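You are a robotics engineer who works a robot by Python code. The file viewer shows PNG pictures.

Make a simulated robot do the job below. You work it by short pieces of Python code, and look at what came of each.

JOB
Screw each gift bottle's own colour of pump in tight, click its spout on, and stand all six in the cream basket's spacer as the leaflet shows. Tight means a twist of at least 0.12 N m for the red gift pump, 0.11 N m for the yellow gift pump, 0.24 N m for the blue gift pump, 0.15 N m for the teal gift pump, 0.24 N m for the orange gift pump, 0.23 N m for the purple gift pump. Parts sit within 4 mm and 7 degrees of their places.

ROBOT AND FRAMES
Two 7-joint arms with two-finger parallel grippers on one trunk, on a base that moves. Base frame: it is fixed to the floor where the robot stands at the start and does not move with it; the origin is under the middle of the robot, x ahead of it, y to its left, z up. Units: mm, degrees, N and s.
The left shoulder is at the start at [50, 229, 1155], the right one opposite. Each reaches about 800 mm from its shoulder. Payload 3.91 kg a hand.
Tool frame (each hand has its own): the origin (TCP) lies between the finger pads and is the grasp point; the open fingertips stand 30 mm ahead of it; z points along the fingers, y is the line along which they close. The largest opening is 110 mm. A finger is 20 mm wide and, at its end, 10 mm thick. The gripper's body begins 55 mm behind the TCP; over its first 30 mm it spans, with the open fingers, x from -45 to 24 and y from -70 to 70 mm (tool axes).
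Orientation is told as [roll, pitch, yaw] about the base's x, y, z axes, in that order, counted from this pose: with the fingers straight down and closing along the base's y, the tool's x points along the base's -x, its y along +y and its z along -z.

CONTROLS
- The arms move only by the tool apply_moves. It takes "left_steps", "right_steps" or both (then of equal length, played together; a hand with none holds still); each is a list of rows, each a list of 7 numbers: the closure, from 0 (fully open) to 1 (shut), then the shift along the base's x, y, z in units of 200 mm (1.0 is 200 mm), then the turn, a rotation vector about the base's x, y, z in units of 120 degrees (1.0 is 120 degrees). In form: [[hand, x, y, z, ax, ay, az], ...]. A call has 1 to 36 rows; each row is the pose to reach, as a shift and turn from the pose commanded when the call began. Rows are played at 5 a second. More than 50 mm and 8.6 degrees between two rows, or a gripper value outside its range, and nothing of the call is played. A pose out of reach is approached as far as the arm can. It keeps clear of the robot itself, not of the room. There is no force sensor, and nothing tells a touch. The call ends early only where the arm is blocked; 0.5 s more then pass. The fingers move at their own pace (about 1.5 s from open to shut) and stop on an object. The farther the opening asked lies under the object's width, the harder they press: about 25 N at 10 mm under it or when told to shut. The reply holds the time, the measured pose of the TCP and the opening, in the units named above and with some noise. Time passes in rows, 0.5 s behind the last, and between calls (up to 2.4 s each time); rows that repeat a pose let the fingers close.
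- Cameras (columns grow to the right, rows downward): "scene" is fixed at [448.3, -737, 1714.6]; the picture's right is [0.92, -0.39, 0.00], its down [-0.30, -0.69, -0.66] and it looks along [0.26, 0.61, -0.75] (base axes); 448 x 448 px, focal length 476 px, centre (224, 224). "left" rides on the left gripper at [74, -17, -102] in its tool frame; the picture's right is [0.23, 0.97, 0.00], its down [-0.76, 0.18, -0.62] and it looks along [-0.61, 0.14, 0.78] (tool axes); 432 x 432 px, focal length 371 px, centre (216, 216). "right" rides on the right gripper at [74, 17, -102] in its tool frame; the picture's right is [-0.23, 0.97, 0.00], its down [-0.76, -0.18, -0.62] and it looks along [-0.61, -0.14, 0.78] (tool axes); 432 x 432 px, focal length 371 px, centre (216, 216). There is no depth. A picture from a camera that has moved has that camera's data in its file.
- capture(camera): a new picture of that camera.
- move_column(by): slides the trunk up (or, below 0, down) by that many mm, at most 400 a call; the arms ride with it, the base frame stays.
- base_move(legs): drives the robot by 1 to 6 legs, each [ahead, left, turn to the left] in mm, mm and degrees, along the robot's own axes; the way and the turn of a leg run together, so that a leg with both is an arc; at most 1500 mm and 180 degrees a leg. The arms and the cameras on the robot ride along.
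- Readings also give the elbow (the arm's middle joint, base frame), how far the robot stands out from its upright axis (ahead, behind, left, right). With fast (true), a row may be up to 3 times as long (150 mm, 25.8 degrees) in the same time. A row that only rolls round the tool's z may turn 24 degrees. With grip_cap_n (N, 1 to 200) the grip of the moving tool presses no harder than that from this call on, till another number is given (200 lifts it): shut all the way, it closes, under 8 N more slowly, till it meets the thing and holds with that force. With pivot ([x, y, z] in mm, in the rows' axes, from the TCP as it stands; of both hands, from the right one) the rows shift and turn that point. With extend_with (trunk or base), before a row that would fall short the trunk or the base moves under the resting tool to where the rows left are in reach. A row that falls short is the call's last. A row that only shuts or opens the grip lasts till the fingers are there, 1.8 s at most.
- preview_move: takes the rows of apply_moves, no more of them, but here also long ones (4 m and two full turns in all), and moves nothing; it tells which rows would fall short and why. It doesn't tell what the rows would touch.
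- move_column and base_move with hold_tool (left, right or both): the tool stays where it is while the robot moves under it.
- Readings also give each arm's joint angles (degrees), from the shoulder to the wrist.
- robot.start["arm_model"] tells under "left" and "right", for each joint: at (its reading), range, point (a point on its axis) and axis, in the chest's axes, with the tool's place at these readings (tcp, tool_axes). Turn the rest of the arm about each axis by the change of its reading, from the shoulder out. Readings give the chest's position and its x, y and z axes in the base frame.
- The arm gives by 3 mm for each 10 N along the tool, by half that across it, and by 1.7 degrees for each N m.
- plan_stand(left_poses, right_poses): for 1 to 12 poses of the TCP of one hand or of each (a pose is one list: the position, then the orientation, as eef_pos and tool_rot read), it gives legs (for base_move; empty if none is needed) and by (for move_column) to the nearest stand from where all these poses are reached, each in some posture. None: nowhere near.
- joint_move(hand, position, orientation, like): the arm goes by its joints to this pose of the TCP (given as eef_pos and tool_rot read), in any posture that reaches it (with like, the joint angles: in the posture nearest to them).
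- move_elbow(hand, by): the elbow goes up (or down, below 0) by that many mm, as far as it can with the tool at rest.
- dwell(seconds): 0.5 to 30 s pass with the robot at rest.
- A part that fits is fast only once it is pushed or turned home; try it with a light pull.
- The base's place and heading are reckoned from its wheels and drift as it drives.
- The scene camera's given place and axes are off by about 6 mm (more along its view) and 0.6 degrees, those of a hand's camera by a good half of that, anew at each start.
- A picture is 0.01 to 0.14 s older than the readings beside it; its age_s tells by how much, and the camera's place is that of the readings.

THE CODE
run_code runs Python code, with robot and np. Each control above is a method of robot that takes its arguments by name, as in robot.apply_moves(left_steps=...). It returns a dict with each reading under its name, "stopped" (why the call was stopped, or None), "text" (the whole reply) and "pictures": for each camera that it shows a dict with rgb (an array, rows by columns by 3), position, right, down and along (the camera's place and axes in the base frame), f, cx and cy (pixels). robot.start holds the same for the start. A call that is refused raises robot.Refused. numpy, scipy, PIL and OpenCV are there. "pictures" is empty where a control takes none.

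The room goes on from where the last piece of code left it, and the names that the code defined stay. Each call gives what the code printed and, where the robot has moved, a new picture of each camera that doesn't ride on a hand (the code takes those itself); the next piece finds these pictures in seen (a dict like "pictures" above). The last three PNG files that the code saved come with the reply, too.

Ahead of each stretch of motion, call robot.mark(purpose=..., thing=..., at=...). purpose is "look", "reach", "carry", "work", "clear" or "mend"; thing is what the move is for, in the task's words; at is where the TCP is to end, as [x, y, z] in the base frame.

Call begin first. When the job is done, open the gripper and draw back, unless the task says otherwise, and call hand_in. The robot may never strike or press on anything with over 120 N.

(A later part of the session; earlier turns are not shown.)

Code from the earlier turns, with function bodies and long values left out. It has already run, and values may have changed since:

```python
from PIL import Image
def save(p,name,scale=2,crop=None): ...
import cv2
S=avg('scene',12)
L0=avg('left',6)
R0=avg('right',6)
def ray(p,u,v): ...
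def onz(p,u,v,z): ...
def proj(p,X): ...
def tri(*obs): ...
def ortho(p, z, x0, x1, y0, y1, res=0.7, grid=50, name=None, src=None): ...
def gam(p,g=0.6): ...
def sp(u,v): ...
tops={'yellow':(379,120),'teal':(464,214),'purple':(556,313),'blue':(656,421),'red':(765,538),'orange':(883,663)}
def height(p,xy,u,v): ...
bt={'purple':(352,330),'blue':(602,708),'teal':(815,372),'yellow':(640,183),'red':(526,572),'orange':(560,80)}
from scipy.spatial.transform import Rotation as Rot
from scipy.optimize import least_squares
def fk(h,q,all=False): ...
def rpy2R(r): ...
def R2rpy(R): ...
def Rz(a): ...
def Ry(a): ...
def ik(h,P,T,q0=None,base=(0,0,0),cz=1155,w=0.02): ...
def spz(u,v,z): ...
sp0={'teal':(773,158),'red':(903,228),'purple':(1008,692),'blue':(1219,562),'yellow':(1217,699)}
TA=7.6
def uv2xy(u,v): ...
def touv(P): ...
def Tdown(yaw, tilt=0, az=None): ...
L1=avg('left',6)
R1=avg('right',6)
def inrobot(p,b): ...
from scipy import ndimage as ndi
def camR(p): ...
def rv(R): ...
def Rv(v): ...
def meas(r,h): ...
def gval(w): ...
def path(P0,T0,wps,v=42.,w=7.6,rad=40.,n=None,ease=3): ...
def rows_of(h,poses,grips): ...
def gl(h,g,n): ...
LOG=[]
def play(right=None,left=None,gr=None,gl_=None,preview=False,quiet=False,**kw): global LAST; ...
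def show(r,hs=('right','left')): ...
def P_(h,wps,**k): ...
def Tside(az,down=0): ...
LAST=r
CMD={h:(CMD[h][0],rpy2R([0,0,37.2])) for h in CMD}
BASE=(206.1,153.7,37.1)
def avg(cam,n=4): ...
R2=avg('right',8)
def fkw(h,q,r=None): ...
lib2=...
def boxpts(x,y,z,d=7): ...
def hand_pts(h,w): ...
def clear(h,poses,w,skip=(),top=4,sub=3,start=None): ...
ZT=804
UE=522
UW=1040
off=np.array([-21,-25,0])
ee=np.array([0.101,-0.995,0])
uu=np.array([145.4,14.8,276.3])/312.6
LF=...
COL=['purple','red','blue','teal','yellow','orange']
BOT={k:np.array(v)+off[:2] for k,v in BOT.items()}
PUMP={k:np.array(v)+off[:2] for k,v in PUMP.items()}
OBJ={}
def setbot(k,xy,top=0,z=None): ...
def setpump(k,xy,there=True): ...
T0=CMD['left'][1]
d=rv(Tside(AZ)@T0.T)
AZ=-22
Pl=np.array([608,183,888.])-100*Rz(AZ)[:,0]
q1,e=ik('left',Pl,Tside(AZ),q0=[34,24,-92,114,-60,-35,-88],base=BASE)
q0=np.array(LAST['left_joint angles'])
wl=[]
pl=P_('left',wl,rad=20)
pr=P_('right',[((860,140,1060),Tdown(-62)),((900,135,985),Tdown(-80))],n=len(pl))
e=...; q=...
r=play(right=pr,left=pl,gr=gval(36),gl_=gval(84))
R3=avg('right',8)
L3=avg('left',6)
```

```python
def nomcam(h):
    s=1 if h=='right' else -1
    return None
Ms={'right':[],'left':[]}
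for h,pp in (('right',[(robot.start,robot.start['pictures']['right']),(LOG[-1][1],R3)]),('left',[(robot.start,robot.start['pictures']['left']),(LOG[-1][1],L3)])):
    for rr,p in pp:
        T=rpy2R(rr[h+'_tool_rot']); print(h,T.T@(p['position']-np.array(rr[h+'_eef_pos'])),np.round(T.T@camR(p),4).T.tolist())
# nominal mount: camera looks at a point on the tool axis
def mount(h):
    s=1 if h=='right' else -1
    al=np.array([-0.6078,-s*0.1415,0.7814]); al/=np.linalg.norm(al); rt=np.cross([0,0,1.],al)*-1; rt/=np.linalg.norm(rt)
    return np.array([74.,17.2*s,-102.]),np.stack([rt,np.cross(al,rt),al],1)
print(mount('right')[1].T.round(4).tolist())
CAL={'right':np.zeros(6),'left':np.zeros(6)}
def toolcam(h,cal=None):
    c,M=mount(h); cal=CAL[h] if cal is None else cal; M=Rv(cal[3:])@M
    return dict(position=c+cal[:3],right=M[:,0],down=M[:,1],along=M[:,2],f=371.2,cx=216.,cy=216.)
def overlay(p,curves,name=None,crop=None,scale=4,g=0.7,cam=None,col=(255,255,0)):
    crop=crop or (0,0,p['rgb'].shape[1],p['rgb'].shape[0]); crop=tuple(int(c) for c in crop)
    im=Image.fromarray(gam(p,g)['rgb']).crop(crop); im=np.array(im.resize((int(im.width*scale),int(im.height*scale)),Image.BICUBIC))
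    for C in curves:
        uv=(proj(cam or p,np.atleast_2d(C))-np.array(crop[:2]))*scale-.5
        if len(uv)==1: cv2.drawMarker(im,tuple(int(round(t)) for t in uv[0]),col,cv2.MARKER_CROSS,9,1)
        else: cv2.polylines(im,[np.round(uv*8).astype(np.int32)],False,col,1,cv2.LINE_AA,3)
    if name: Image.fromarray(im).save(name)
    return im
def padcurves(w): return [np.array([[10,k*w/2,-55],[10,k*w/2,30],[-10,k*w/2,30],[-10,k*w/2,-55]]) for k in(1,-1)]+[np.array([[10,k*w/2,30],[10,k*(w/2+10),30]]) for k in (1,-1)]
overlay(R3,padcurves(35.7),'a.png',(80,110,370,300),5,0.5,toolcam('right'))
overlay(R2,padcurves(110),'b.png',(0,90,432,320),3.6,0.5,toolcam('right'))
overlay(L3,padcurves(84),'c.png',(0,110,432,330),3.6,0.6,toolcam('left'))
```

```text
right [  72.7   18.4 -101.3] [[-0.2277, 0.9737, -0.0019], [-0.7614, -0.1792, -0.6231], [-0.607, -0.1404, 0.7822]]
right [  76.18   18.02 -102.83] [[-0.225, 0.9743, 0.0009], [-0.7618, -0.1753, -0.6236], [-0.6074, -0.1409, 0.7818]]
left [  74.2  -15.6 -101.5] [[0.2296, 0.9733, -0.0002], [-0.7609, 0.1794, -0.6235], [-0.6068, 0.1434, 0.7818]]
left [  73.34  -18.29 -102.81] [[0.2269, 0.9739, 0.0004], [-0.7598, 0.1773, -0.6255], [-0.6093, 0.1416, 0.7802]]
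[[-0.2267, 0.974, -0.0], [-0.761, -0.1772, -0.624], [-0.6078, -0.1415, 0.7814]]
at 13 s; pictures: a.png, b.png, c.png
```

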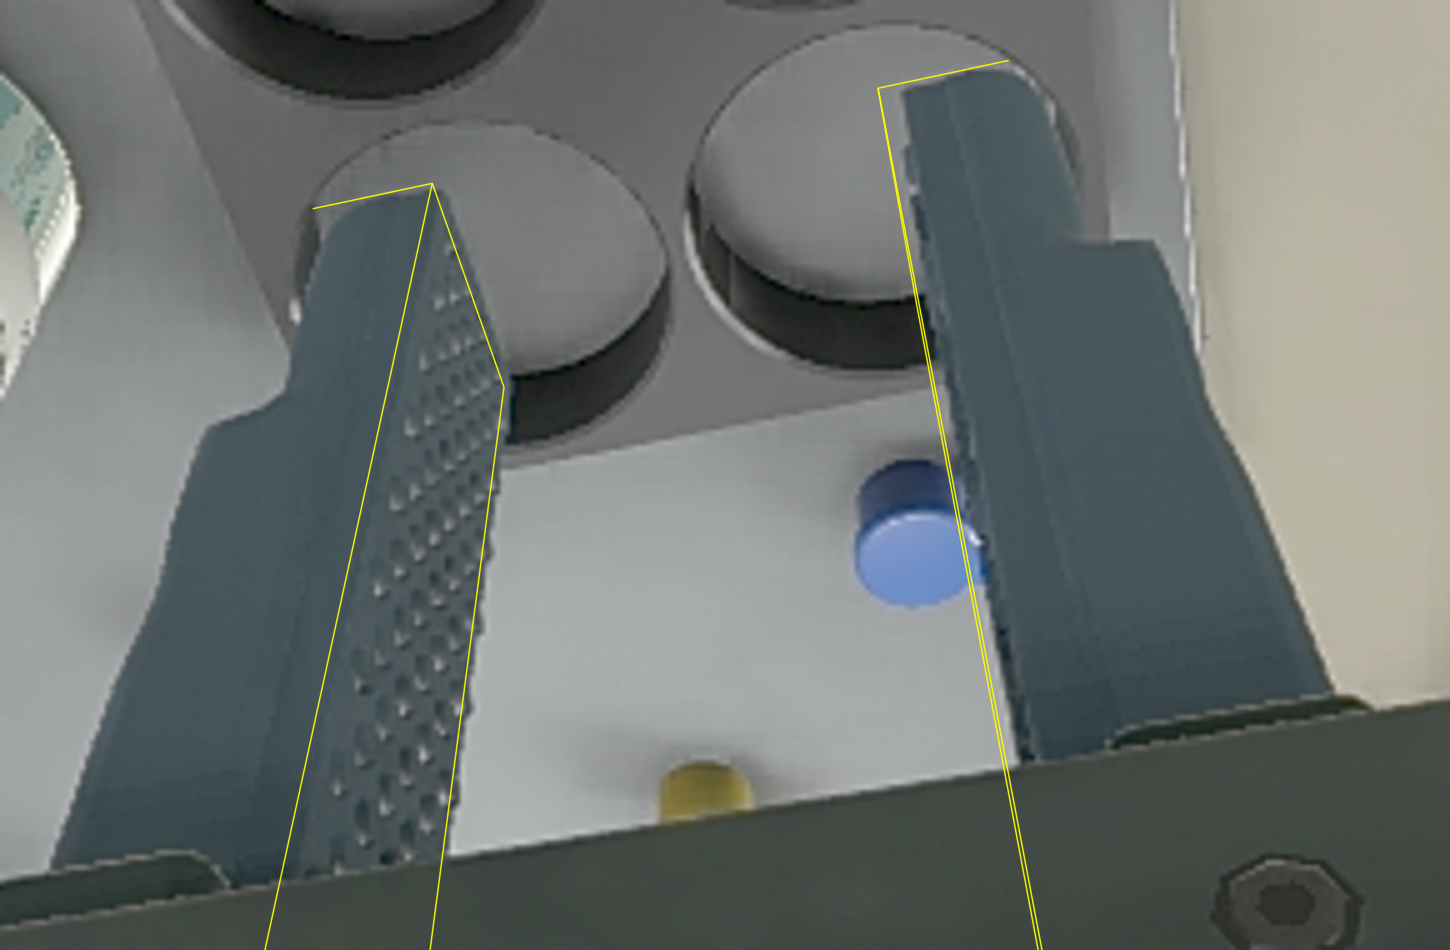

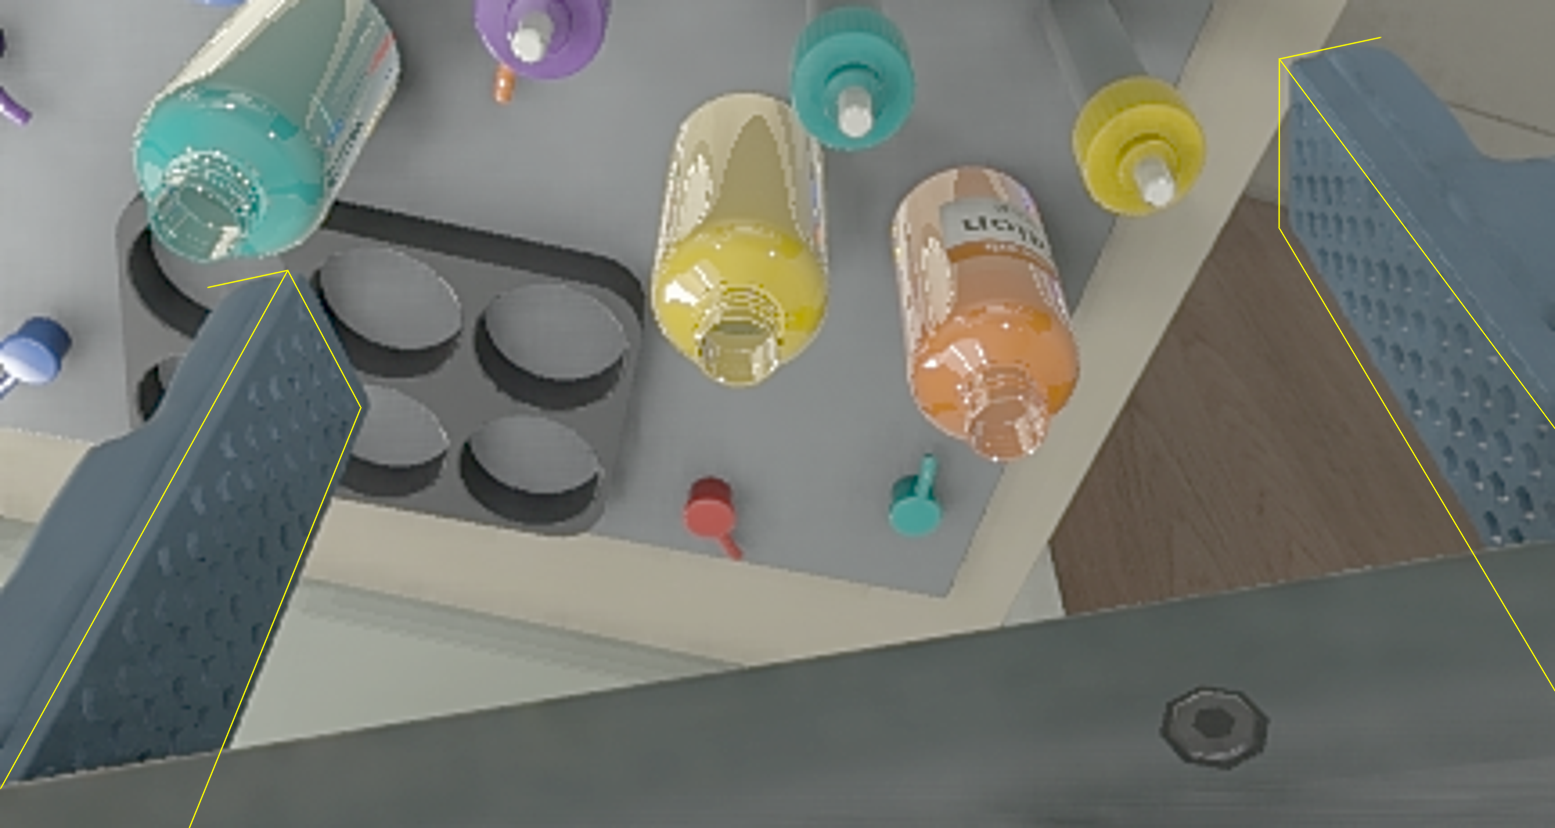

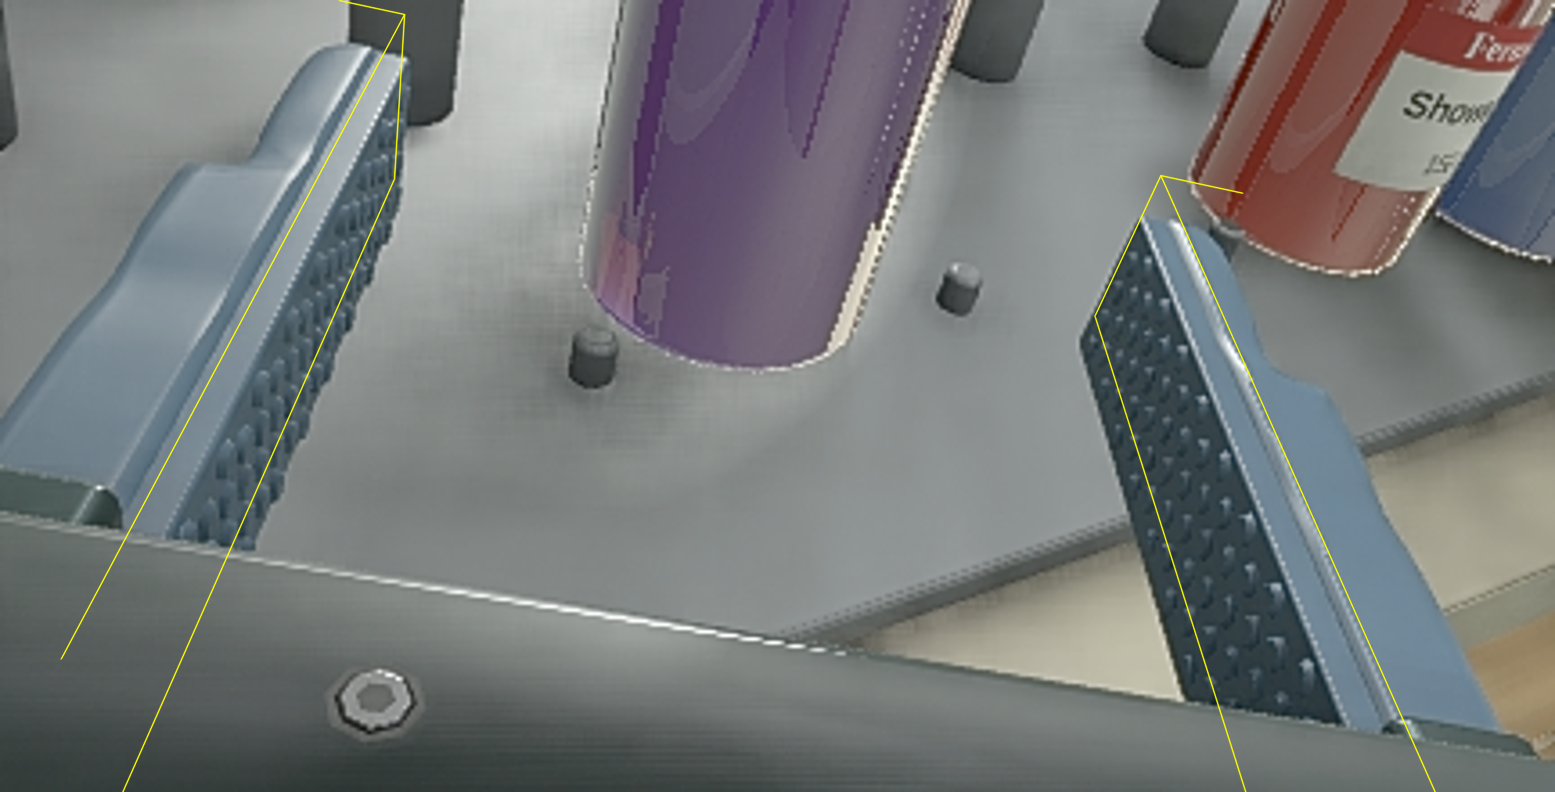

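```python
lib3=r'''
def circ(c,r,n=60,a0=0,a1=360):
    a=np.radians(np.linspace(a0,a1,n)); return np.array(c,float)+r*np.stack([np.cos(a),np.sin(a),0*a],1)
def samp(p,uv,src=None):
    im=p.get('f32',p['rgb'].astype(np.float32)) if src is None else src
    return cv2.remap(im,(uv[...,0]-.5).astype(np.float32),(uv[...,1]-.5).astype(np.float32),cv2.INTER_CUBIC,borderMode=cv2.BORDER_REPLICATE)
def fitcirc(p,c,r,span=2.5,arc=(0,360),fixr=False,it=3,sign=None,ret=False,mask=None):
    """fit a level circle at height c[2] to the strongest edge near it"""
    c=np.array(c,float); src=np.sqrt(np.maximum(p.get('f32',p['rgb'].astype(np.float32)),0))*16
    a=np.radians(np.linspace(arc[0],arc[1],90,endpoint=False)); D=np.stack([np.cos(a),np.sin(a),0*a],1)
    for k in range(it):
        sp_=span if k==0 else max(span/(k+1),0.9); t=np.linspace(-sp_-1,sp_+1,81)
        X=c+D[:,None]*(r+t)[None,:,None]; uv=proj(p,X); I=samp(p,uv,src)
        G=ndi.gaussian_filter1d(I,2,axis=1,order=1); g=np.linalg.norm(G,axis=2) if sign is None else G@np.array(sign,float)
        g[:,np.abs(t)>sp_]=-1; j=g.argmax(1); s=g.max(1)
        ok=(uv[:,40].min(1)>2)&(uv[:,40].max(1)<p['rgb'].shape[0]-2)&(np.abs(t[j])<sp_*0.95)&(s>0.15*np.percentile(s,75))
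        if mask is not None: ok&=mask(uv[:,40])
        E=X[np.arange(len(a)),j][ok]
        f=(lambda x: np.hypot(E[:,0]-x[0],E[:,1]-x[1])-(r if fixr else x[2]))
        so=least_squares(f,[c[0],c[1],r],loss='cauchy',f_scale=0.3); c[:2]=so.x[:2]
        if not fixr: r=so.x[2]
    inl=np.abs(so.fun)<0.6
    if ret: return c,r,proj(p,E[inl])
    return c,r,int(inl.sum())
def recam(p,h,P,T,cal=None):
    t=toolcam(h,cal); q=dict(p); q['position']=P+T@t['position']
    for k in('right','down','along'): q[k]=T@t[k]
    q['P']=P;q['T']=T;q['h']=h
    return q
def campose(p,h):
    c,M=mount(h); U,_,V=np.linalg.svd(camR(p)@M.T); T=U@V; return np.array(p['position'])-T@c,T
'''
exec(lib3)
R2r=dict(R2); R3r=dict(R3); L3r=dict(L3)
print(campose(R2,'right')[0],R2rpy(campose(R2,'right')[1]),campose(R3,'right')[0],R2rpy(campose(R3,'right')[1]))
R2=recam(R2r,'right',np.array([621.2,185.0,1160.0]),Tdown(37.2))
R3=recam(R3r,'right',np.array([899.6,134.5,984.8]),Tdown(-80.15))
H2={'fl':(858,193),'bl':(921,204),'fm':(868,129),'bm':(932,140)}
H3={'fm':(370,215),'bm':(598,158),'fr':(442,415),'br':(645,373)}
cs=[];EH=[]
for k,c in H2.items():
    c,rr,E=fitcirc(R2,(*c,826),29,ret=True); print('R2',k,c,round(rr,2),len(E)); cs.append(circ(c,rr)); EH.append((R2,k,E))
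overlay(R2,cs,'a.png',(20,130,200,250),7)
cs=[]
for k,c in H3.items():
    c=onz(R3,c[0]/2.5,c[1]/2.5,826)
    c,rr,E=fitcirc(R3,c,29,ret=True); print('R3',k,c,round(rr,2),len(E)); cs.append(circ(c,rr)); EH.append((R3,k,E))
overlay(R3,cs,'b.png',(60,0,330,250),4.5)
```

```text
[ 620.96  185.58 1159.76] [ 0.04  0.02 37.03] [899.8  136.04 986.18] [ -0.04  -0.05 -80.19]
R2 fl [857.85 193.45 826.  ] 30.05 66
R2 bl [921.46 204.96 826.  ] 29.71 77
R2 fm [869.33 129.99 826.  ] 29.75 60
R2 bm [932.51 141.55 826.  ] 29.87 49
R3 fm [850.95 118.96 826.  ] 30.45 81
R3 bm [915.71 130.8  826.  ] 30.48 86
R3 fr [862.88  53.48 826.  ] 30.47 70
R3 br [927.75  65.31 826.  ] 30.48 65
at 13 s; pictures: a.png, b.png
```

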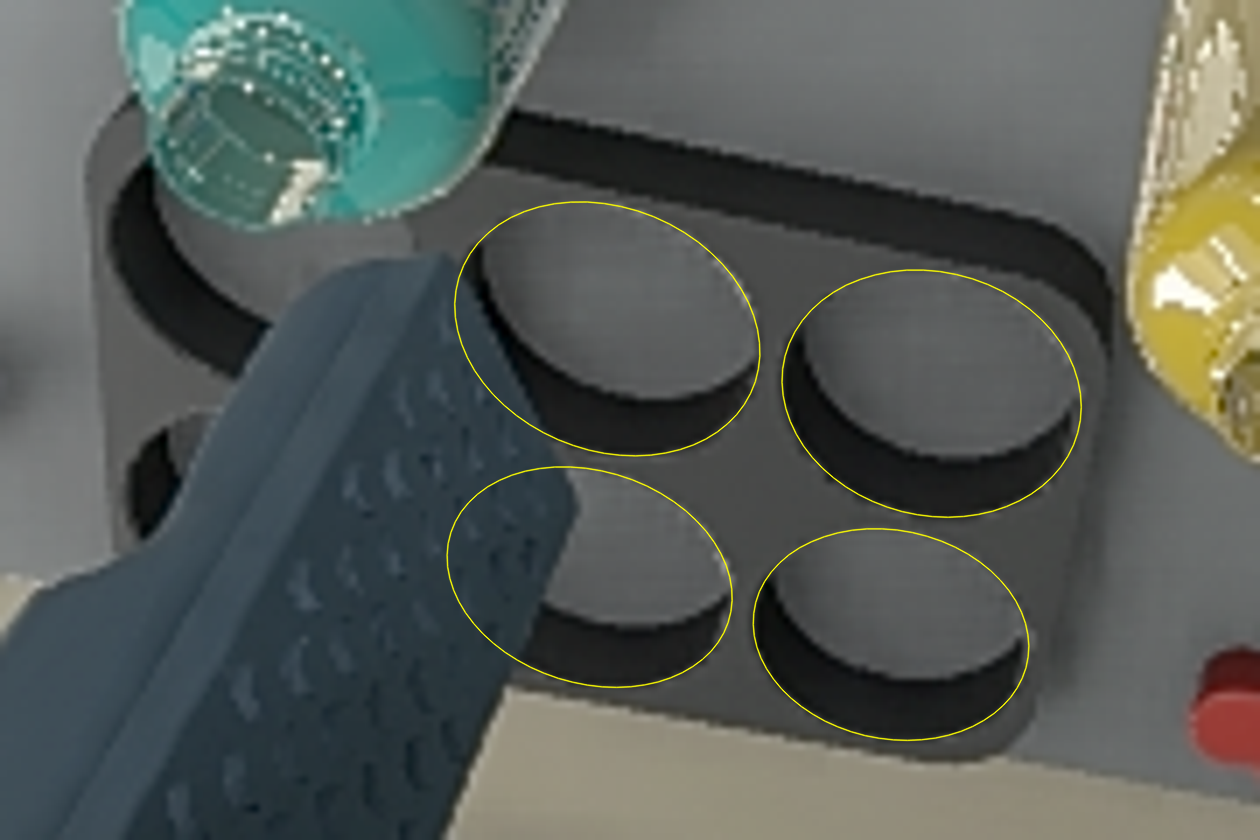

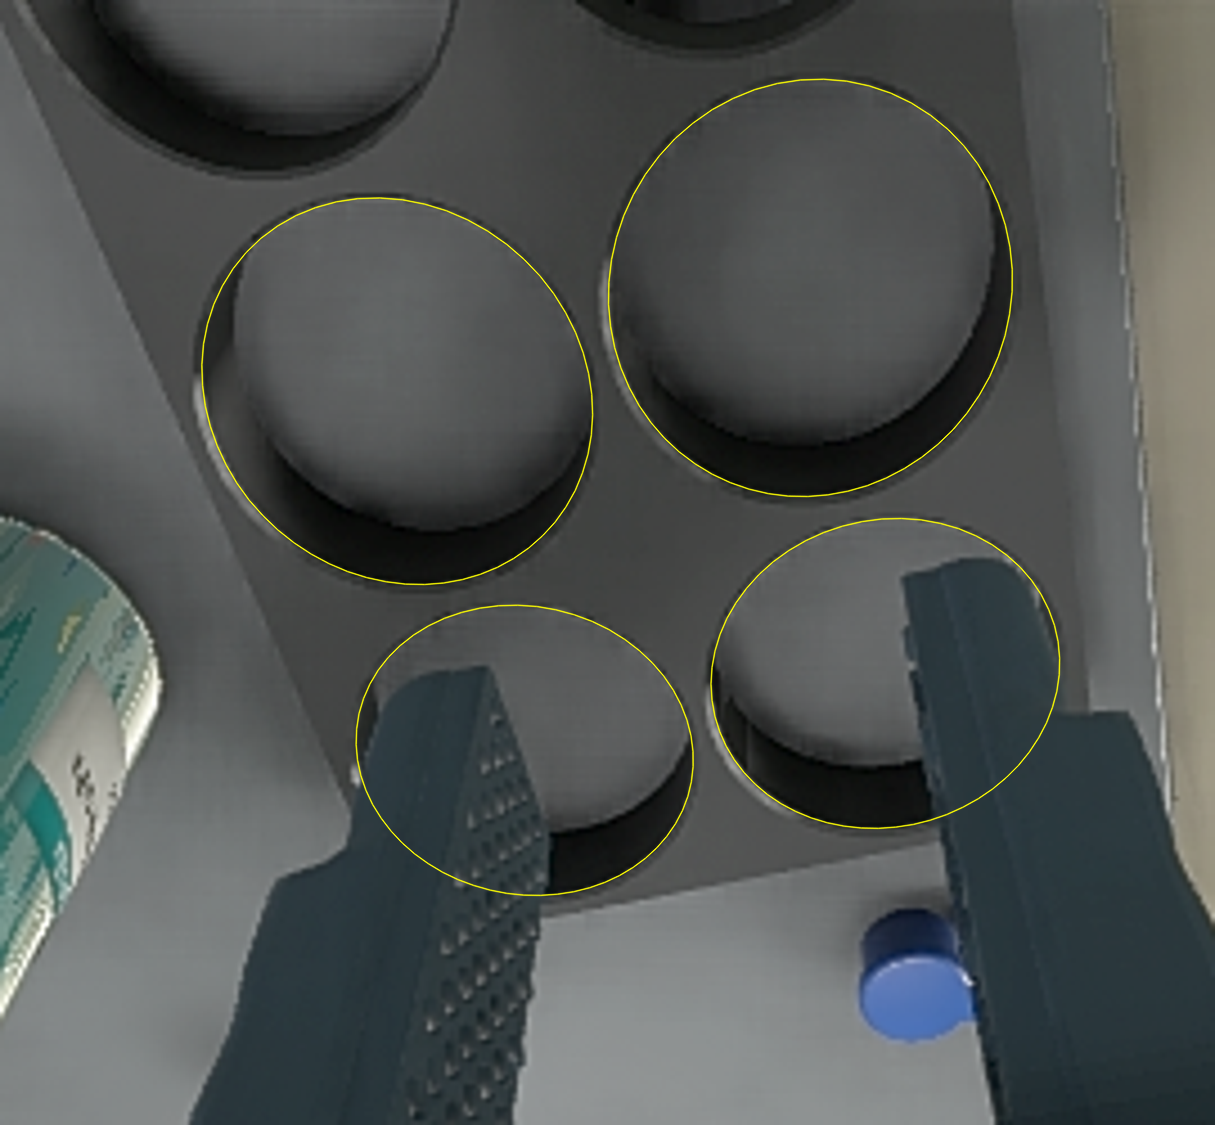

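```python
V={}  # name -> (picture, hand, P, T, base index)
def addview(n,p,h,r=None,b=2,cmd=None):
    P,T=campose(p,h); Ps=[P];Ts=[T]
    if r is not None: a,B=meas(r,h); Ps.append(a);Ts.append(B)
    if cmd is not None: Ps.append(cmd[0]);Ts.append(cmd[1])
    V[n]=(p,h,np.mean(Ps,0),Rot.from_matrix(np.array(Ts)).mean().as_matrix(),b)
addview('R0',R0,'right',robot.start,0); addview('L0',L0,'left',robot.start,0)
addview('R1',R1,'right',{'right_eef_pos':[575.0,-13.9,1159.2],'right_tool_rot':[0,0,6.1]},1)
addview('L1',L1,'left',{'left_eef_pos':[591.0,323.0,1134.1],'left_tool_rot':[0.1,0,6.1]},1)
addview('R2',R2r,'right',{'right_eef_pos':[621.4,185.1,1160.1],'right_tool_rot':[-.1,.1,37.2]})
addview('R3',R3r,'right',LOG[-1][1],cmd=CMD['right']); addview('L3',L3r,'left',LOG[-1][1],cmd=CMD['left'])
OB=[]
def ob(v,sc,d,s=0.6,o=(0,0)):
    for k,(a,b) in d.items(): OB.append((v,k,o[0]+a/sc,o[1]+b/sc,s))
ob('R1',2.5,{'mNR':(239,124),'pin6':(379,228),'pin5':(544,173),'pin4':(717,114),'pin3':(907,51),'t_orange':(427,536),'t_red':(611,486),'t_blue':(811,435),'s_purple':(588,518),'s_yellow':(538,622),'s_blue':(658,655)})
ob('L1',2.5,{'t_yellow':(435,342),'s_orange':(55,252),'s_red':(293,597),'s_teal':(440,585),'mFL':(490,643)})
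ob('R2',2.5,{'t_blue':(124,202),'t_purple':(367,258),'t_teal':(594,309),'t_yellow':(805,357),'pin1':(826,24),'s_red':(492,584),'s_teal':(634,581),'s_blue':(18,476),'mFL':(660,638)})
ob('R3',2.5,{'s_blue':(659,553)}); ob('L3',2,{'pin2':(329,411),'pin3':(535,373),'s_red':(59,34)})
ob('L0',2,{'pin1':(643,391),'pin2':(524,388),'pin3':(405,383),'pin4':(284,379),'pin5':(162,374),'mNL':(730,310)},1); ob('R0',2,{'pin6':(696,424),'mNR':(614,375)},1)
ob('S',6,{**{'t_'+k:v for k,v in tops.items()},**{'s_'+k:v for k,v in sp0.items()},'mNR':(617,1146),'mNL':(86,415),'mFL':(835,116),'pin1':(238,411),'pin3':(396,610),'pin6':(686,982)},0.6,(85,95))
for (p,k,E) in EH:
    Q=np.array([onz(p,u,v,826) for u,v in E]); so=least_squares(lambda x:np.hypot(Q[:,0]-x[0],Q[:,1]-x[1])-x[2],[*Q.mean(0)[:2],30])
    u,v=proj(p,[*so.x[:2],826]); OB.append(('R2' if p is R2 else 'R3','h_'+k,u,v,0.3))
FO=[('right',(10,-17.85,30),80+437/5,110+190/5),('right',(-10,-17.85,30),80+513/5,110+391/5),('right',(10,17.85,30),80+897/5,110+93/5),
    ('right',(10,-55,30),293/3.6,90+273/3.6),('right',(-10,-55,30),370/3.6,90+405/3.6),('right',(10,55,30),1285/3.6,90+63/3.6),('right',(-10,55,30),1286/3.6,90+232/3.6),
    ('left',(10,-42,30),411/3.6,110+60/3.6),('left',(10,42,30),1138/3.6,110+219/3.6),('left',(-10,42,30),1077/3.6,110+345/3.6),
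    ('left',(10,-55,30),161/2,238/2),('left',(-10,-55,30),160/2,325/2),('left',(10,55,30),689/2,354/2),('left',(-10,55,30),652/2,424/2)]
def zgroup(k):
    if k.startswith('m'): return 'm'
    if k.startswith('pin'): return 'pin'
    return k.split('_')[0]
def BA(verbose=True):
    global CAL,PT,ZG,SC,DV,BO
    names=sorted({o[1] for o in OB}); groups=sorted({zgroup(k) for k in names}); vs=list(V)
    z0={'m':815,'pin':823,'t':950,'s':835,'h':840}; z0.update(globals().get('ZG',{}))
    def cams(x):
        cal={'right':x[0:6],'left':x[6:12]}; sc=x[12:18]; bo={0:x[18:21],1:x[21:24],2:np.zeros(3)}; C={}
        for i,n in enumerate(vs):
            p,h,P,T,b=V[n]; dv=x[24+6*i:30+6*i]; Bm=Rz(bo[b][2]); piv=np.array([200,150,0.])
            C[n]=recam(p,h,Bm@(P+dv[:3]-piv)+piv+np.r_[bo[b][:2],0],Bm@Rv(dv[3:])@T,cal[h])
        Bm=Rz(bo[0][2]); q=dict(S); q['position']=Bm@(S['position']+sc[:3]-piv)+piv+np.r_[bo[0][:2],0]
        for k in('right','down','along'): q[k]=Bm@Rv(sc[3:])@S[k]
        C['S']=q
        return C,cal
    n0=24+6*len(vs); C,_=cams(np.zeros(n0)); x0=list(np.zeros(n0))+[z0[g] for g in groups]
    for k in names:
        o=[o for o in OB if o[1]==k][0]; x0+=list(onz(C[o[0]],o[2],o[3],z0[zgroup(k)])[:2])
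    def pts(x): return {k:np.r_[x[n0+len(groups)+2*i:n0+len(groups)+2*i+2],x[n0+groups.index(zgroup(k))]] for i,k in enumerate(names)}
    def f(x):
        C,cal=cams(x); X=pts(x); r=[(proj(C[v],X[k])-(u,w))/s for v,k,u,w,s in OB]
        tc={h:toolcam(h,cal[h]) for h in cal}
        r+=[(proj(tc[h],np.array(Q,float))-(u,w))/1.0 for h,Q,u,w in FO]
        r+=[x[0:12]/np.tile([2,2,2,.3,.3,.3],2),x[12:18]/[6,6,6,.6,.6,.6],x[18:24]/[10,10,1,4,4,.6],x[24:n0]/np.tile([.45,.45,.45,.07,.07,.07],len(vs))]
        return np.concatenate(r)
    so=least_squares(f,x0,loss='soft_l1',f_scale=2.0,max_nfev=30); x=so.x
    C,cal=cams(x); CAL={h:np.array(cal[h]) for h in cal}; PT=pts(x); ZG={g:x[n0+i] for i,g in enumerate(groups)}; SC=C['S']
    cov=np.sqrt(np.diag(np.linalg.inv(so.jac.T@so.jac)))
    print('cal',CAL,'+-',cov[:6]); print('z',{g:(round(float(z),1),round(float(cov[n0+i]),1)) for i,(g,z) in enumerate(ZG.items())})
    if verbose:
        print('scene',x[12:18],'base',x[18:24])
        for i,o in enumerate(OB):
            e=so.fun[2*i:2*i+2]*o[4]
            if np.abs(e).max()>1.3: print('  big',o[:2],e)
        print('finger res',so.fun[2*len(OB):2*len(OB)+2*len(FO)].round(1))
        for k in names: print(k,PT[k])
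    return C
C=BA()
```

```text
cal {'right': array([ 0.24, -0.07, -0.19,  0.11,  0.12,  0.24]), 'left': array([ 6.56, -0.38, -2.38,  0.19, -0.08, -0.18])} +- [0.36 0.37 0.47 0.11 0.1  0.12]
z {'h': (846.8, 1.1), 'm': (822.5, 1.6), 'pin': (833.4, 0.8), 's': (842.4, 1.0), 't': (955.9, 1.0)}
scene [-0.14 -0.64 -2.8   0.18  0.45  0.63] base [-1.9  -2.04 -0.55  0.03 -0.36 -0.5 ]
finger res [ 1.  -0.3  0.2  0.1 -2.  -0.1  0.9  0.4 -0.2  1.7  0.1 -0.5 -0.1 -0.6  0.3  0.   0.2 -1.2 -0.2  0.7 -0.3  0.4 -0.1  0.9  0.4 -1.3 -0.4 -0.3]
h_bl [903.62 198.81 846.78]
h_bm [913.89 138.24 846.78]
h_br [924.72  77.74 846.78]
h_fl [843.1  188.24 846.78]
h_fm [854.   127.53 846.78]
h_fr [864.8   67.01 846.78]
mFL [916.66 398.35 822.45]
mNL [504.94 322.85 822.45]
mNR [ 590.81 -157.08  822.45]
pin1 [570.15 288.36 833.35]
pin2 [584.76 210.81 833.35]
pin3 [598.7  131.96 833.35]
pin4 [612.5   53.04 833.35]
pin5 [626.89 -24.64 833.35]
pin6 [ 640.94 -103.97  833.35]
s_blue [931.69   7.99 842.44]
s_orange [729.87 141.94 842.44]
s_purple [815.66 -24.58 842.44]
s_red [900.03 274.52 842.44]
s_teal [863.47 351.83 842.44]
s_yellow [892.39 -63.6  842.44]
t_blue [701.15  69.6  955.85]
t_orange [730.19 -87.96 955.85]
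t_purple [686.96 148.18 955.85]
t_red [715.16  -9.21 955.85]
t_teal [672.51 226.77 955.85]
t_yellow [658.65 305.61 955.85]
at 13 s; pictures: none, as the robot has not moved
```

```python
ZT=823
overlay(C['R1'],[circ([*PT['t_'+k][:2],ZT],9) for k in COL]+[circ([*PT['t_'+k][:2],z],15.5) for k in COL for z in(940,)],'c.png',None,3,0.8)
ortho(SC,895,590,850,-530,-230,0.25,20,name='a.png')
save(C['R0'],'b.png',7,(85,205,260,305))
```

```text
at 13 s; pictures: c.png, a.png, b.png
```

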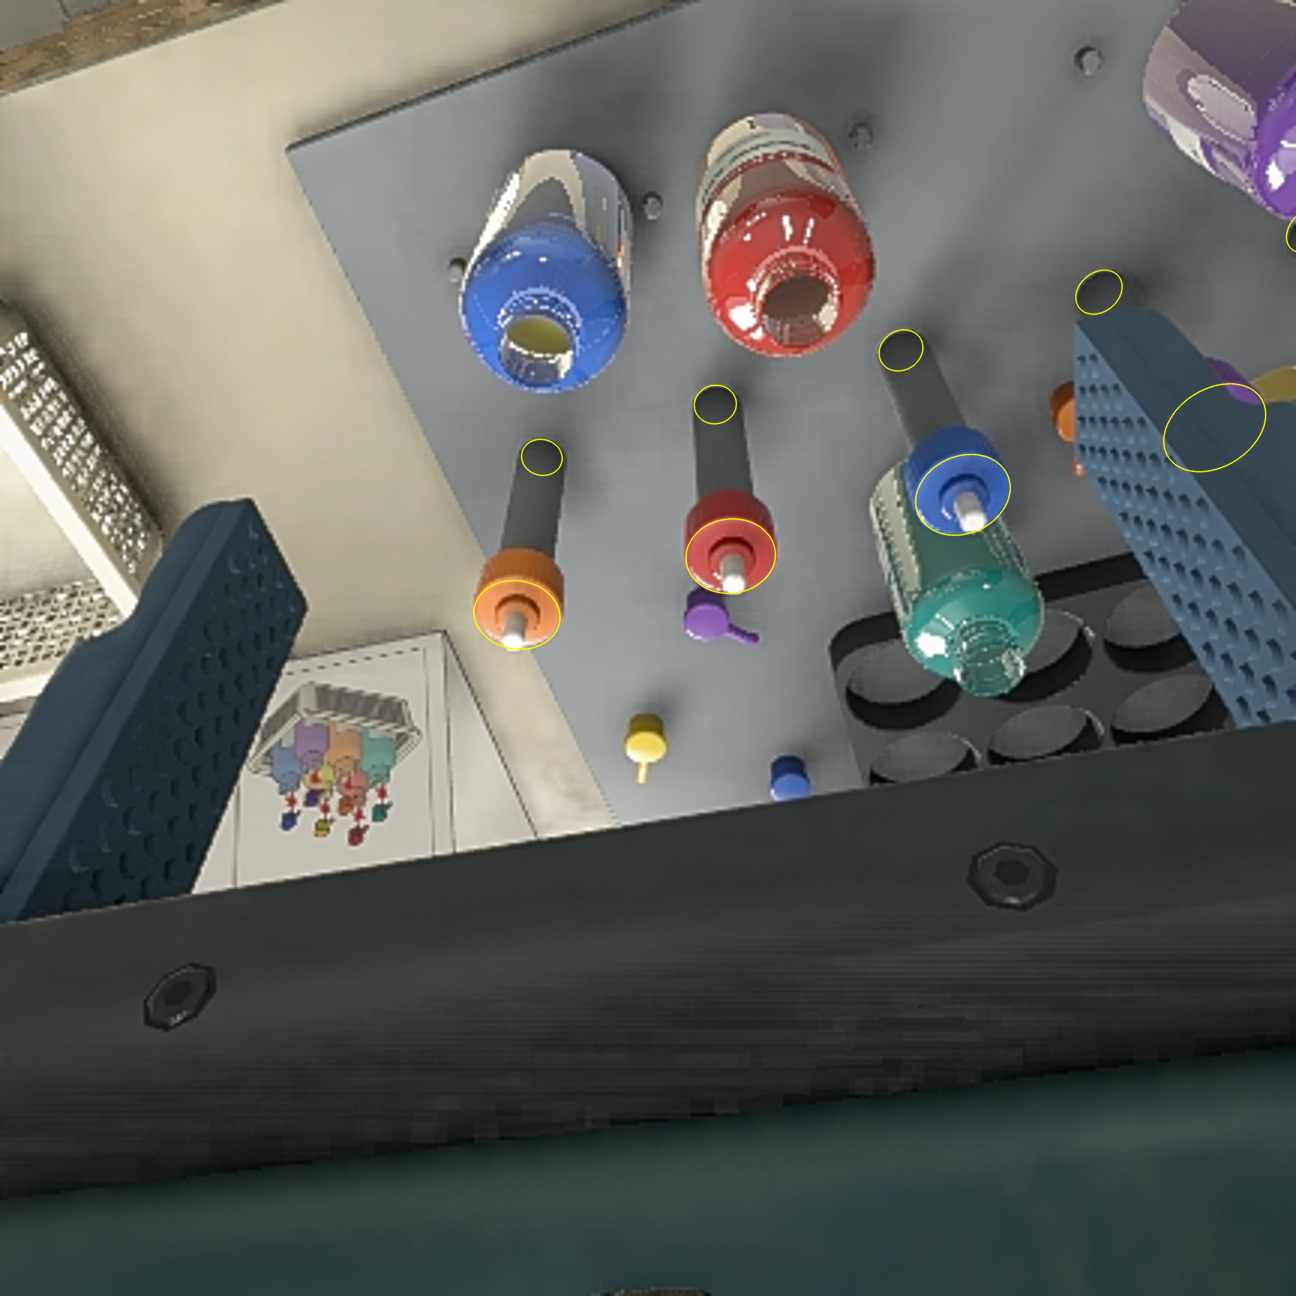

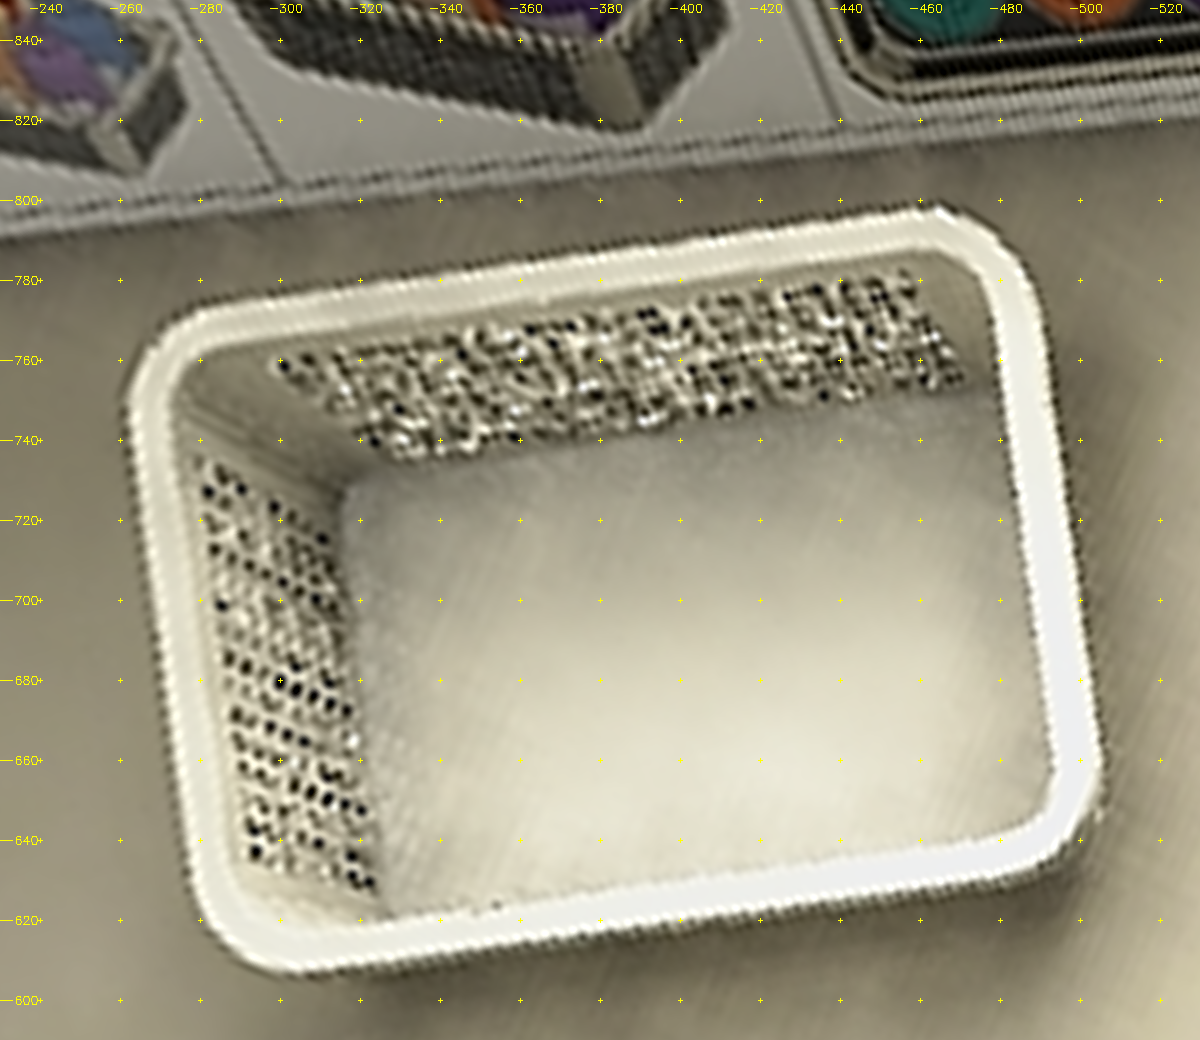

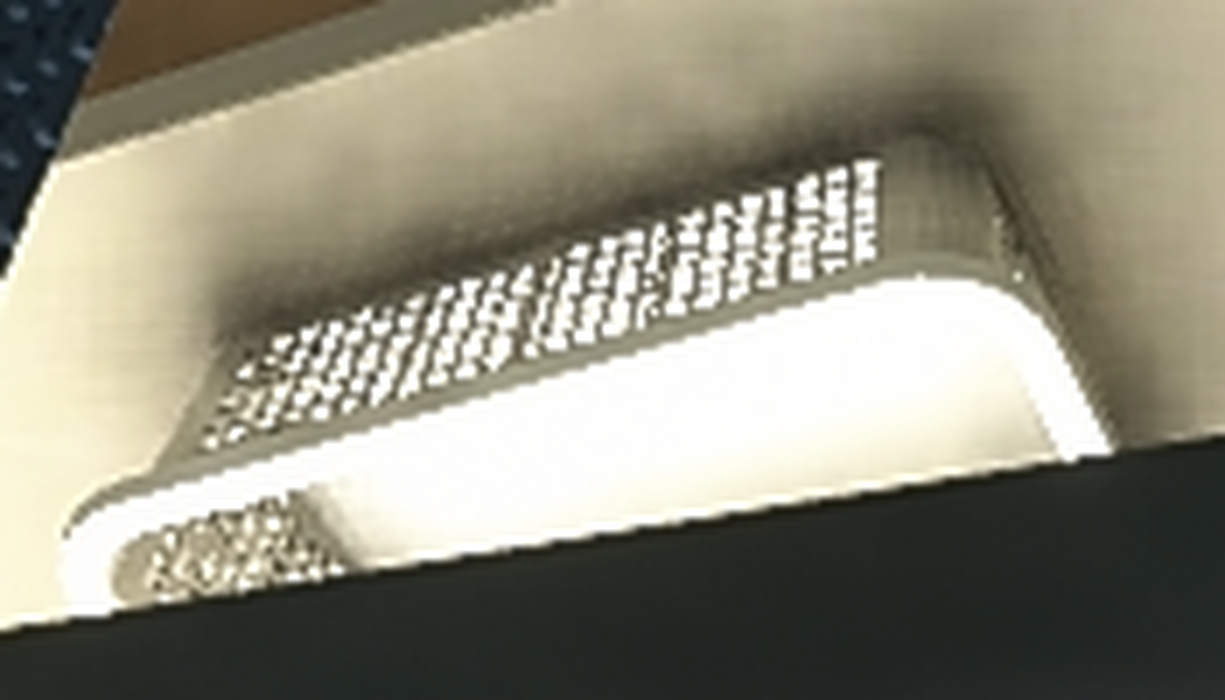

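```python
def rrect(cx,cy,yaw,a,b,r,z,n=10):
    # a: half size along yaw (short, ahead), b: half size across
    o=[]
    for (sx,sy,a0) in((1,1,0),(-1,1,90),(-1,-1,180),(1,-1,270)):
        o.append(circ([sx*(a-r),sy*(b-r),0],r,n,a0,a0+90))
    o=np.vstack(o+[o[0][:1]]); return o@Rz(yaw).T+[cx,cy,z]
for z in (880,887,895):
    im=ortho(C['R0'],z,590,720,-530,-230,0.25,20); im2=ortho(SC,z,590,720,-530,-230,0.25,20)
    Image.fromarray((im*0.5+im2*0.5).astype(np.uint8)).save(f'z{z}.png')
```

```text
at 13 s; pictures: z880.png, z887.png, z895.png
```

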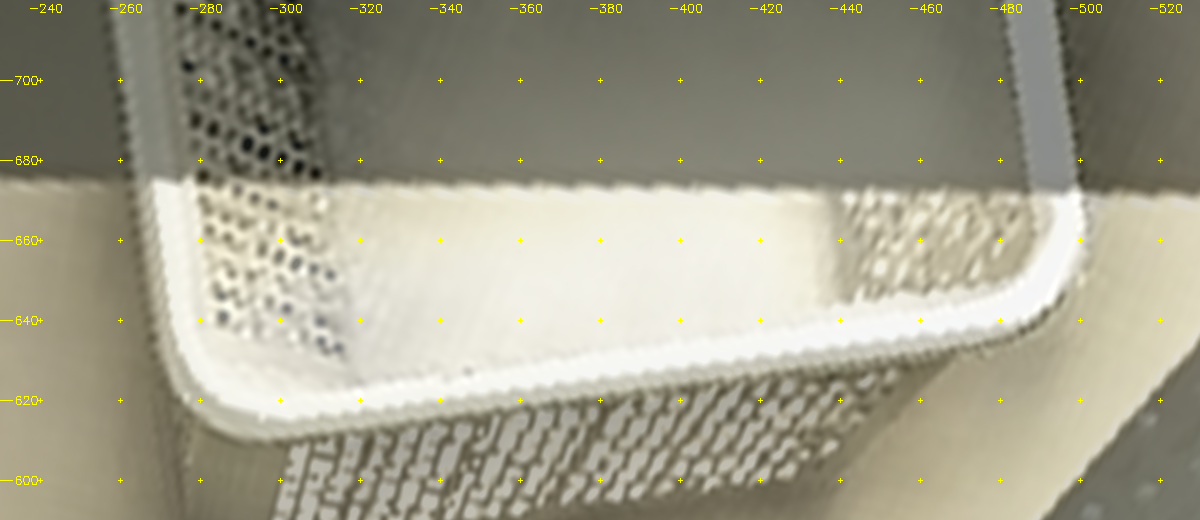

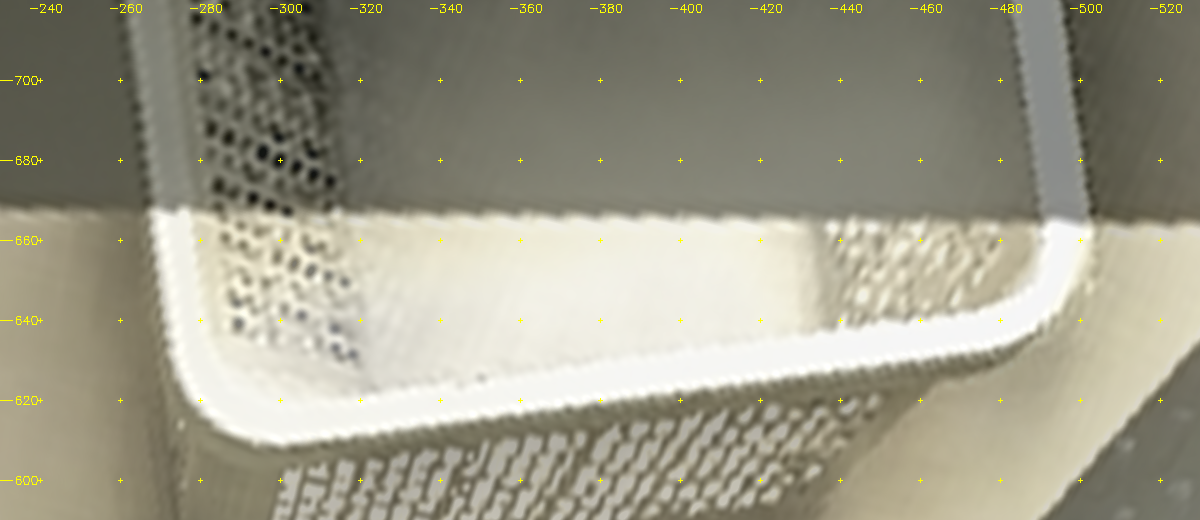

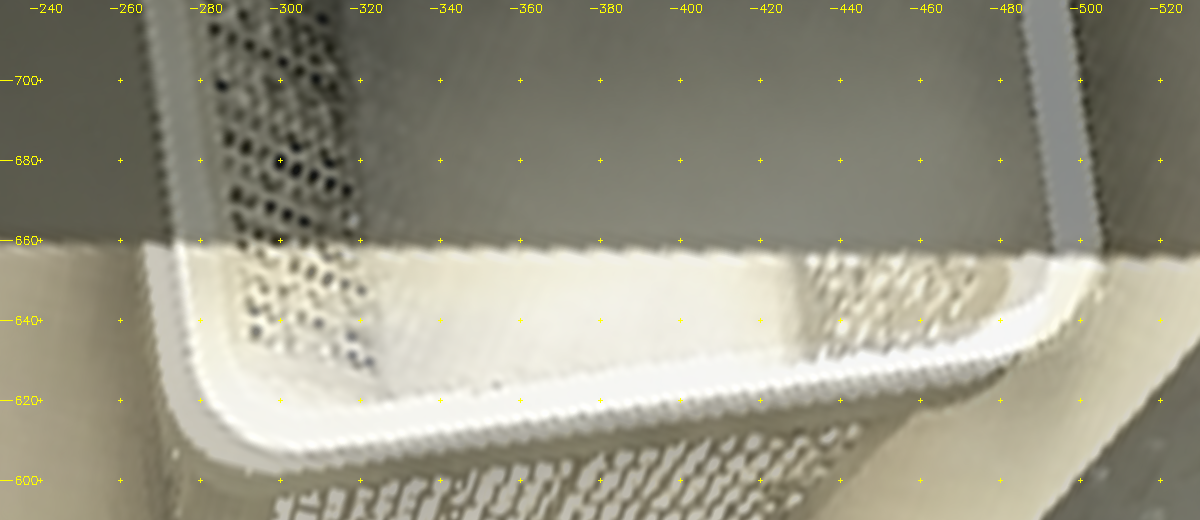

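```python
btop={k:onz(SC,*sp(*bt[k]),948)[:2] for k in COL}; print(btop)
BOT=dict(btop); PUMP={k:PT['t_'+k][:2].copy() for k in COL}
def setbot(k,xy,top=0,z=None):
    z=ZT if z is None else z
    OBJ['b_'+k]=[(*xy,27.5,z,z+98),(*xy,19,z+98,z+108),(*xy,12,z+106,z+127)]+([(*xy,16,z+108,z+130),(*xy,11,z+130,z+152)] if top else [])
def setpump(k,xy,there=True): OBJ['p_'+k]=[(*xy,10,ZT,ZT+104)]+([(*xy,16,ZT+99,ZT+117),(*xy,5,ZT+115,ZT+134)] if there else [])
for k in COL: setbot(k,BOT[k]); setpump(k,PUMP[k])
BLc=onz(SC,279.2,254.7,820); BRc=onz(SC,403.3,410.8,820); ee=(BRc-BLc)/np.linalg.norm(BRc-BLc)
o,d=ray(SC,349.7,146.3); TLc=o+d*((BLc-o)@ee)/(d@ee); uu=(TLc-BLc)/np.linalg.norm(TLc-BLc); nn=np.cross(uu,ee); nn*=np.sign(nn[0])
LF=(BLc,np.stack([ee,uu,nn],1),np.array([np.linalg.norm(BRc-BLc),np.linalg.norm(TLc-BLc),150.])); print(BLc,TLc,BRc)
UE=touv(onz(SC,560/3,970/3,820))[0]; UW=touv(onz(SC,238,104,820))[0]; print(UE,UW)
p1=P_('right',[((884.3,133,905),Tdown(-79.8)),((884.3,133,860),Tdown(-79.8))],v=30); clear('right',p1,36)
p2=path(*p1[-1],[((884,133,1015),Tdown(-79.8)),((790,-60,1030),Tdown(-81)),((705,-379,1010),Tdown(-82)),((705,-379,950),Tdown(-82))],rad=60); clear('right',p2,10)
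play(right=p1+p2,preview=True)
robot.mark(purpose='reach',thing='spacer',at=[884,133,860])
r=play(right=p1)
R4=avg('right',6); addview('R4',R4,'right',r,cmd=CMD['right']); save(gam(R4,.6),'r.png',2)
```

```text
{'purple': array([608.83, 181.5 ]), 'red': array([628.29,  18.11]), 'blue': array([630.64, -59.54]), 'teal': array([773.79,  80.31]), 'yellow': array([752.61, 226.11]), 'orange': array([746.12, 311.94])}
[ 820.07 -159.46  820.  ] [ 964.82 -144.86 1087.67] [ 861.88 -574.08  820.  ]
519.7249502835941 1029.4145337041991
right clear: [('table', (7.0, 'finger', 6)), ('b_teal', (20.6, 'body', 5)), ('wall', (49.5, 'body', 0)), ('b_yellow', (59.7, 'body', 6))]
right clear: [('b_teal', (23.7, 'body', 0)), ('table', (24.8, 'finger', 0)), ('p_orange', (48.9, 'finger', 10)), ('wall', (63.1, 'body', 0))]
every row is in reach
["right joints allow a turn about the tool's z of: [220.0, -120.0]"]
t=15.2 right pos [884.  134.4 860. ] rot [0.0, 0.0, -80.1] w 35.6 dP [-0.3  1.4  0. ] dR [ 0.   0.  -0.3] q [82.7, 54.7, -98.9, 67.9, -88.4, 74.7, -49.5] elbow [683.0, -77.1, 1127.2] chestz 1155.0
at 15 s; pictures: scene, r.png
```

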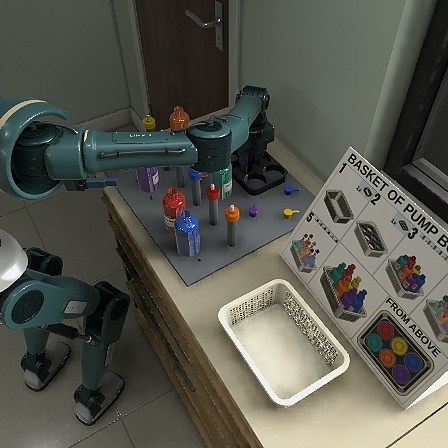

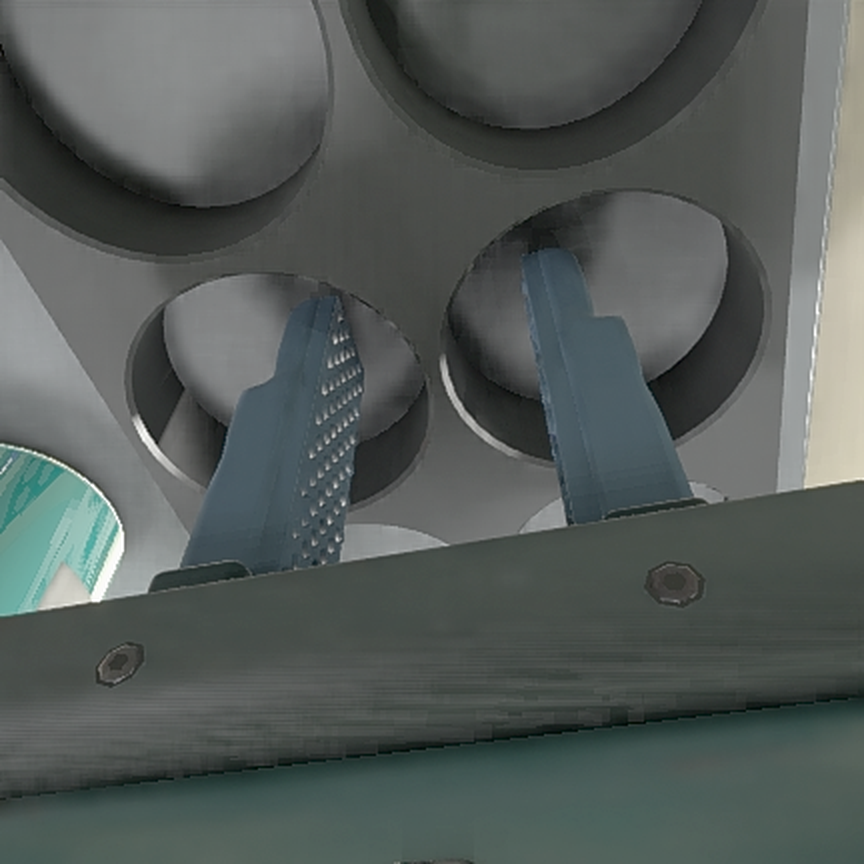

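```python
def view(n): p,h,P,T,b=V[n]; return recam(p,h,P,T)
def obcirc(n,k,c,r,s=0.3,**kw):
    p=view(n); c,rr,m=fitcirc(p,c,r,**kw); u,v=proj(p,c); OB.append((n,k,u,v,s)); print(n,k,c,round(rr,2),m); return c,rr
for k in('h_fm','h_bm'): obcirc('R4',k,PT[k],28)
C=BA(False)
robot.mark(purpose='carry',thing='spacer',at=[705,-379,862])
r=play(right=[CMD['right']],gr=1.0,grip_cap_n=25)
R5=avg('right',4); addview('R5',R5,'right',r,cmd=CMD['right'])
for k in('h_fm','h_bm'): print(fitcirc(view('R5'),PT[k],28))
assert 3<r['right_grip_width']<12
r=play(right=p2)
R6=avg('right',6); addview('R6',R6,'right',r,cmd=CMD['right']); save(gam(R6,.8),'r.png',2.5)
```

```text
R4 h_fm [853.53 126.07 846.78] 28.4 73
R4 h_bm [913.85 136.78 846.78] 28.4 67
cal {'right': array([ 0.32,  0.08, -0.07,  0.18,  0.08,  0.24]), 'left': array([ 6.58, -0.36, -2.39,  0.18, -0.08, -0.15])} +- [0.35 0.36 0.45 0.1  0.09 0.12]
z {'h': (847.8, 0.8), 'm': (822.5, 1.6), 'pin': (833.2, 0.8), 's': (842.8, 0.9), 't': (955.8, 1.0)}
["right joints allow a turn about the tool's z of: [220.0, -120.0]"]
t=15.9 right pos [884.  134.4 860. ] rot [0.0, 0.0, -80.1] w 6.6 dP [-0.3  1.4  0. ] dR [ 0.   0.  -0.3] q [82.7, 54.8, -98.8, 68.0, -88.4, 74.7, -49.5] elbow [683.0, -77.1, 1127.2] chestz 1155.0
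(array([854.37, 127.46, 847.79]), np.float64(28.05306604691195), 72)
(array([914.02, 137.96, 847.79]), np.float64(28.09083802870736), 69)
["right joints allow a turn about the tool's z of: [280.0, -60.0]"]
t=20.4 right pos [ 705.1 -378.7  948.8] rot [-0.1, 0.0, -82.0] w 6.2 dP [ 0.1  0.3 -1.2] dR [-0.01  0.1  -0.  ] q [94.0, 125.6, -92.8, 78.8, -92.4, 90.0, -107.7] elbow [413.0, -307.3, 1140.1] chestz 1151.6
at 20 s; pictures: scene, r.png
```

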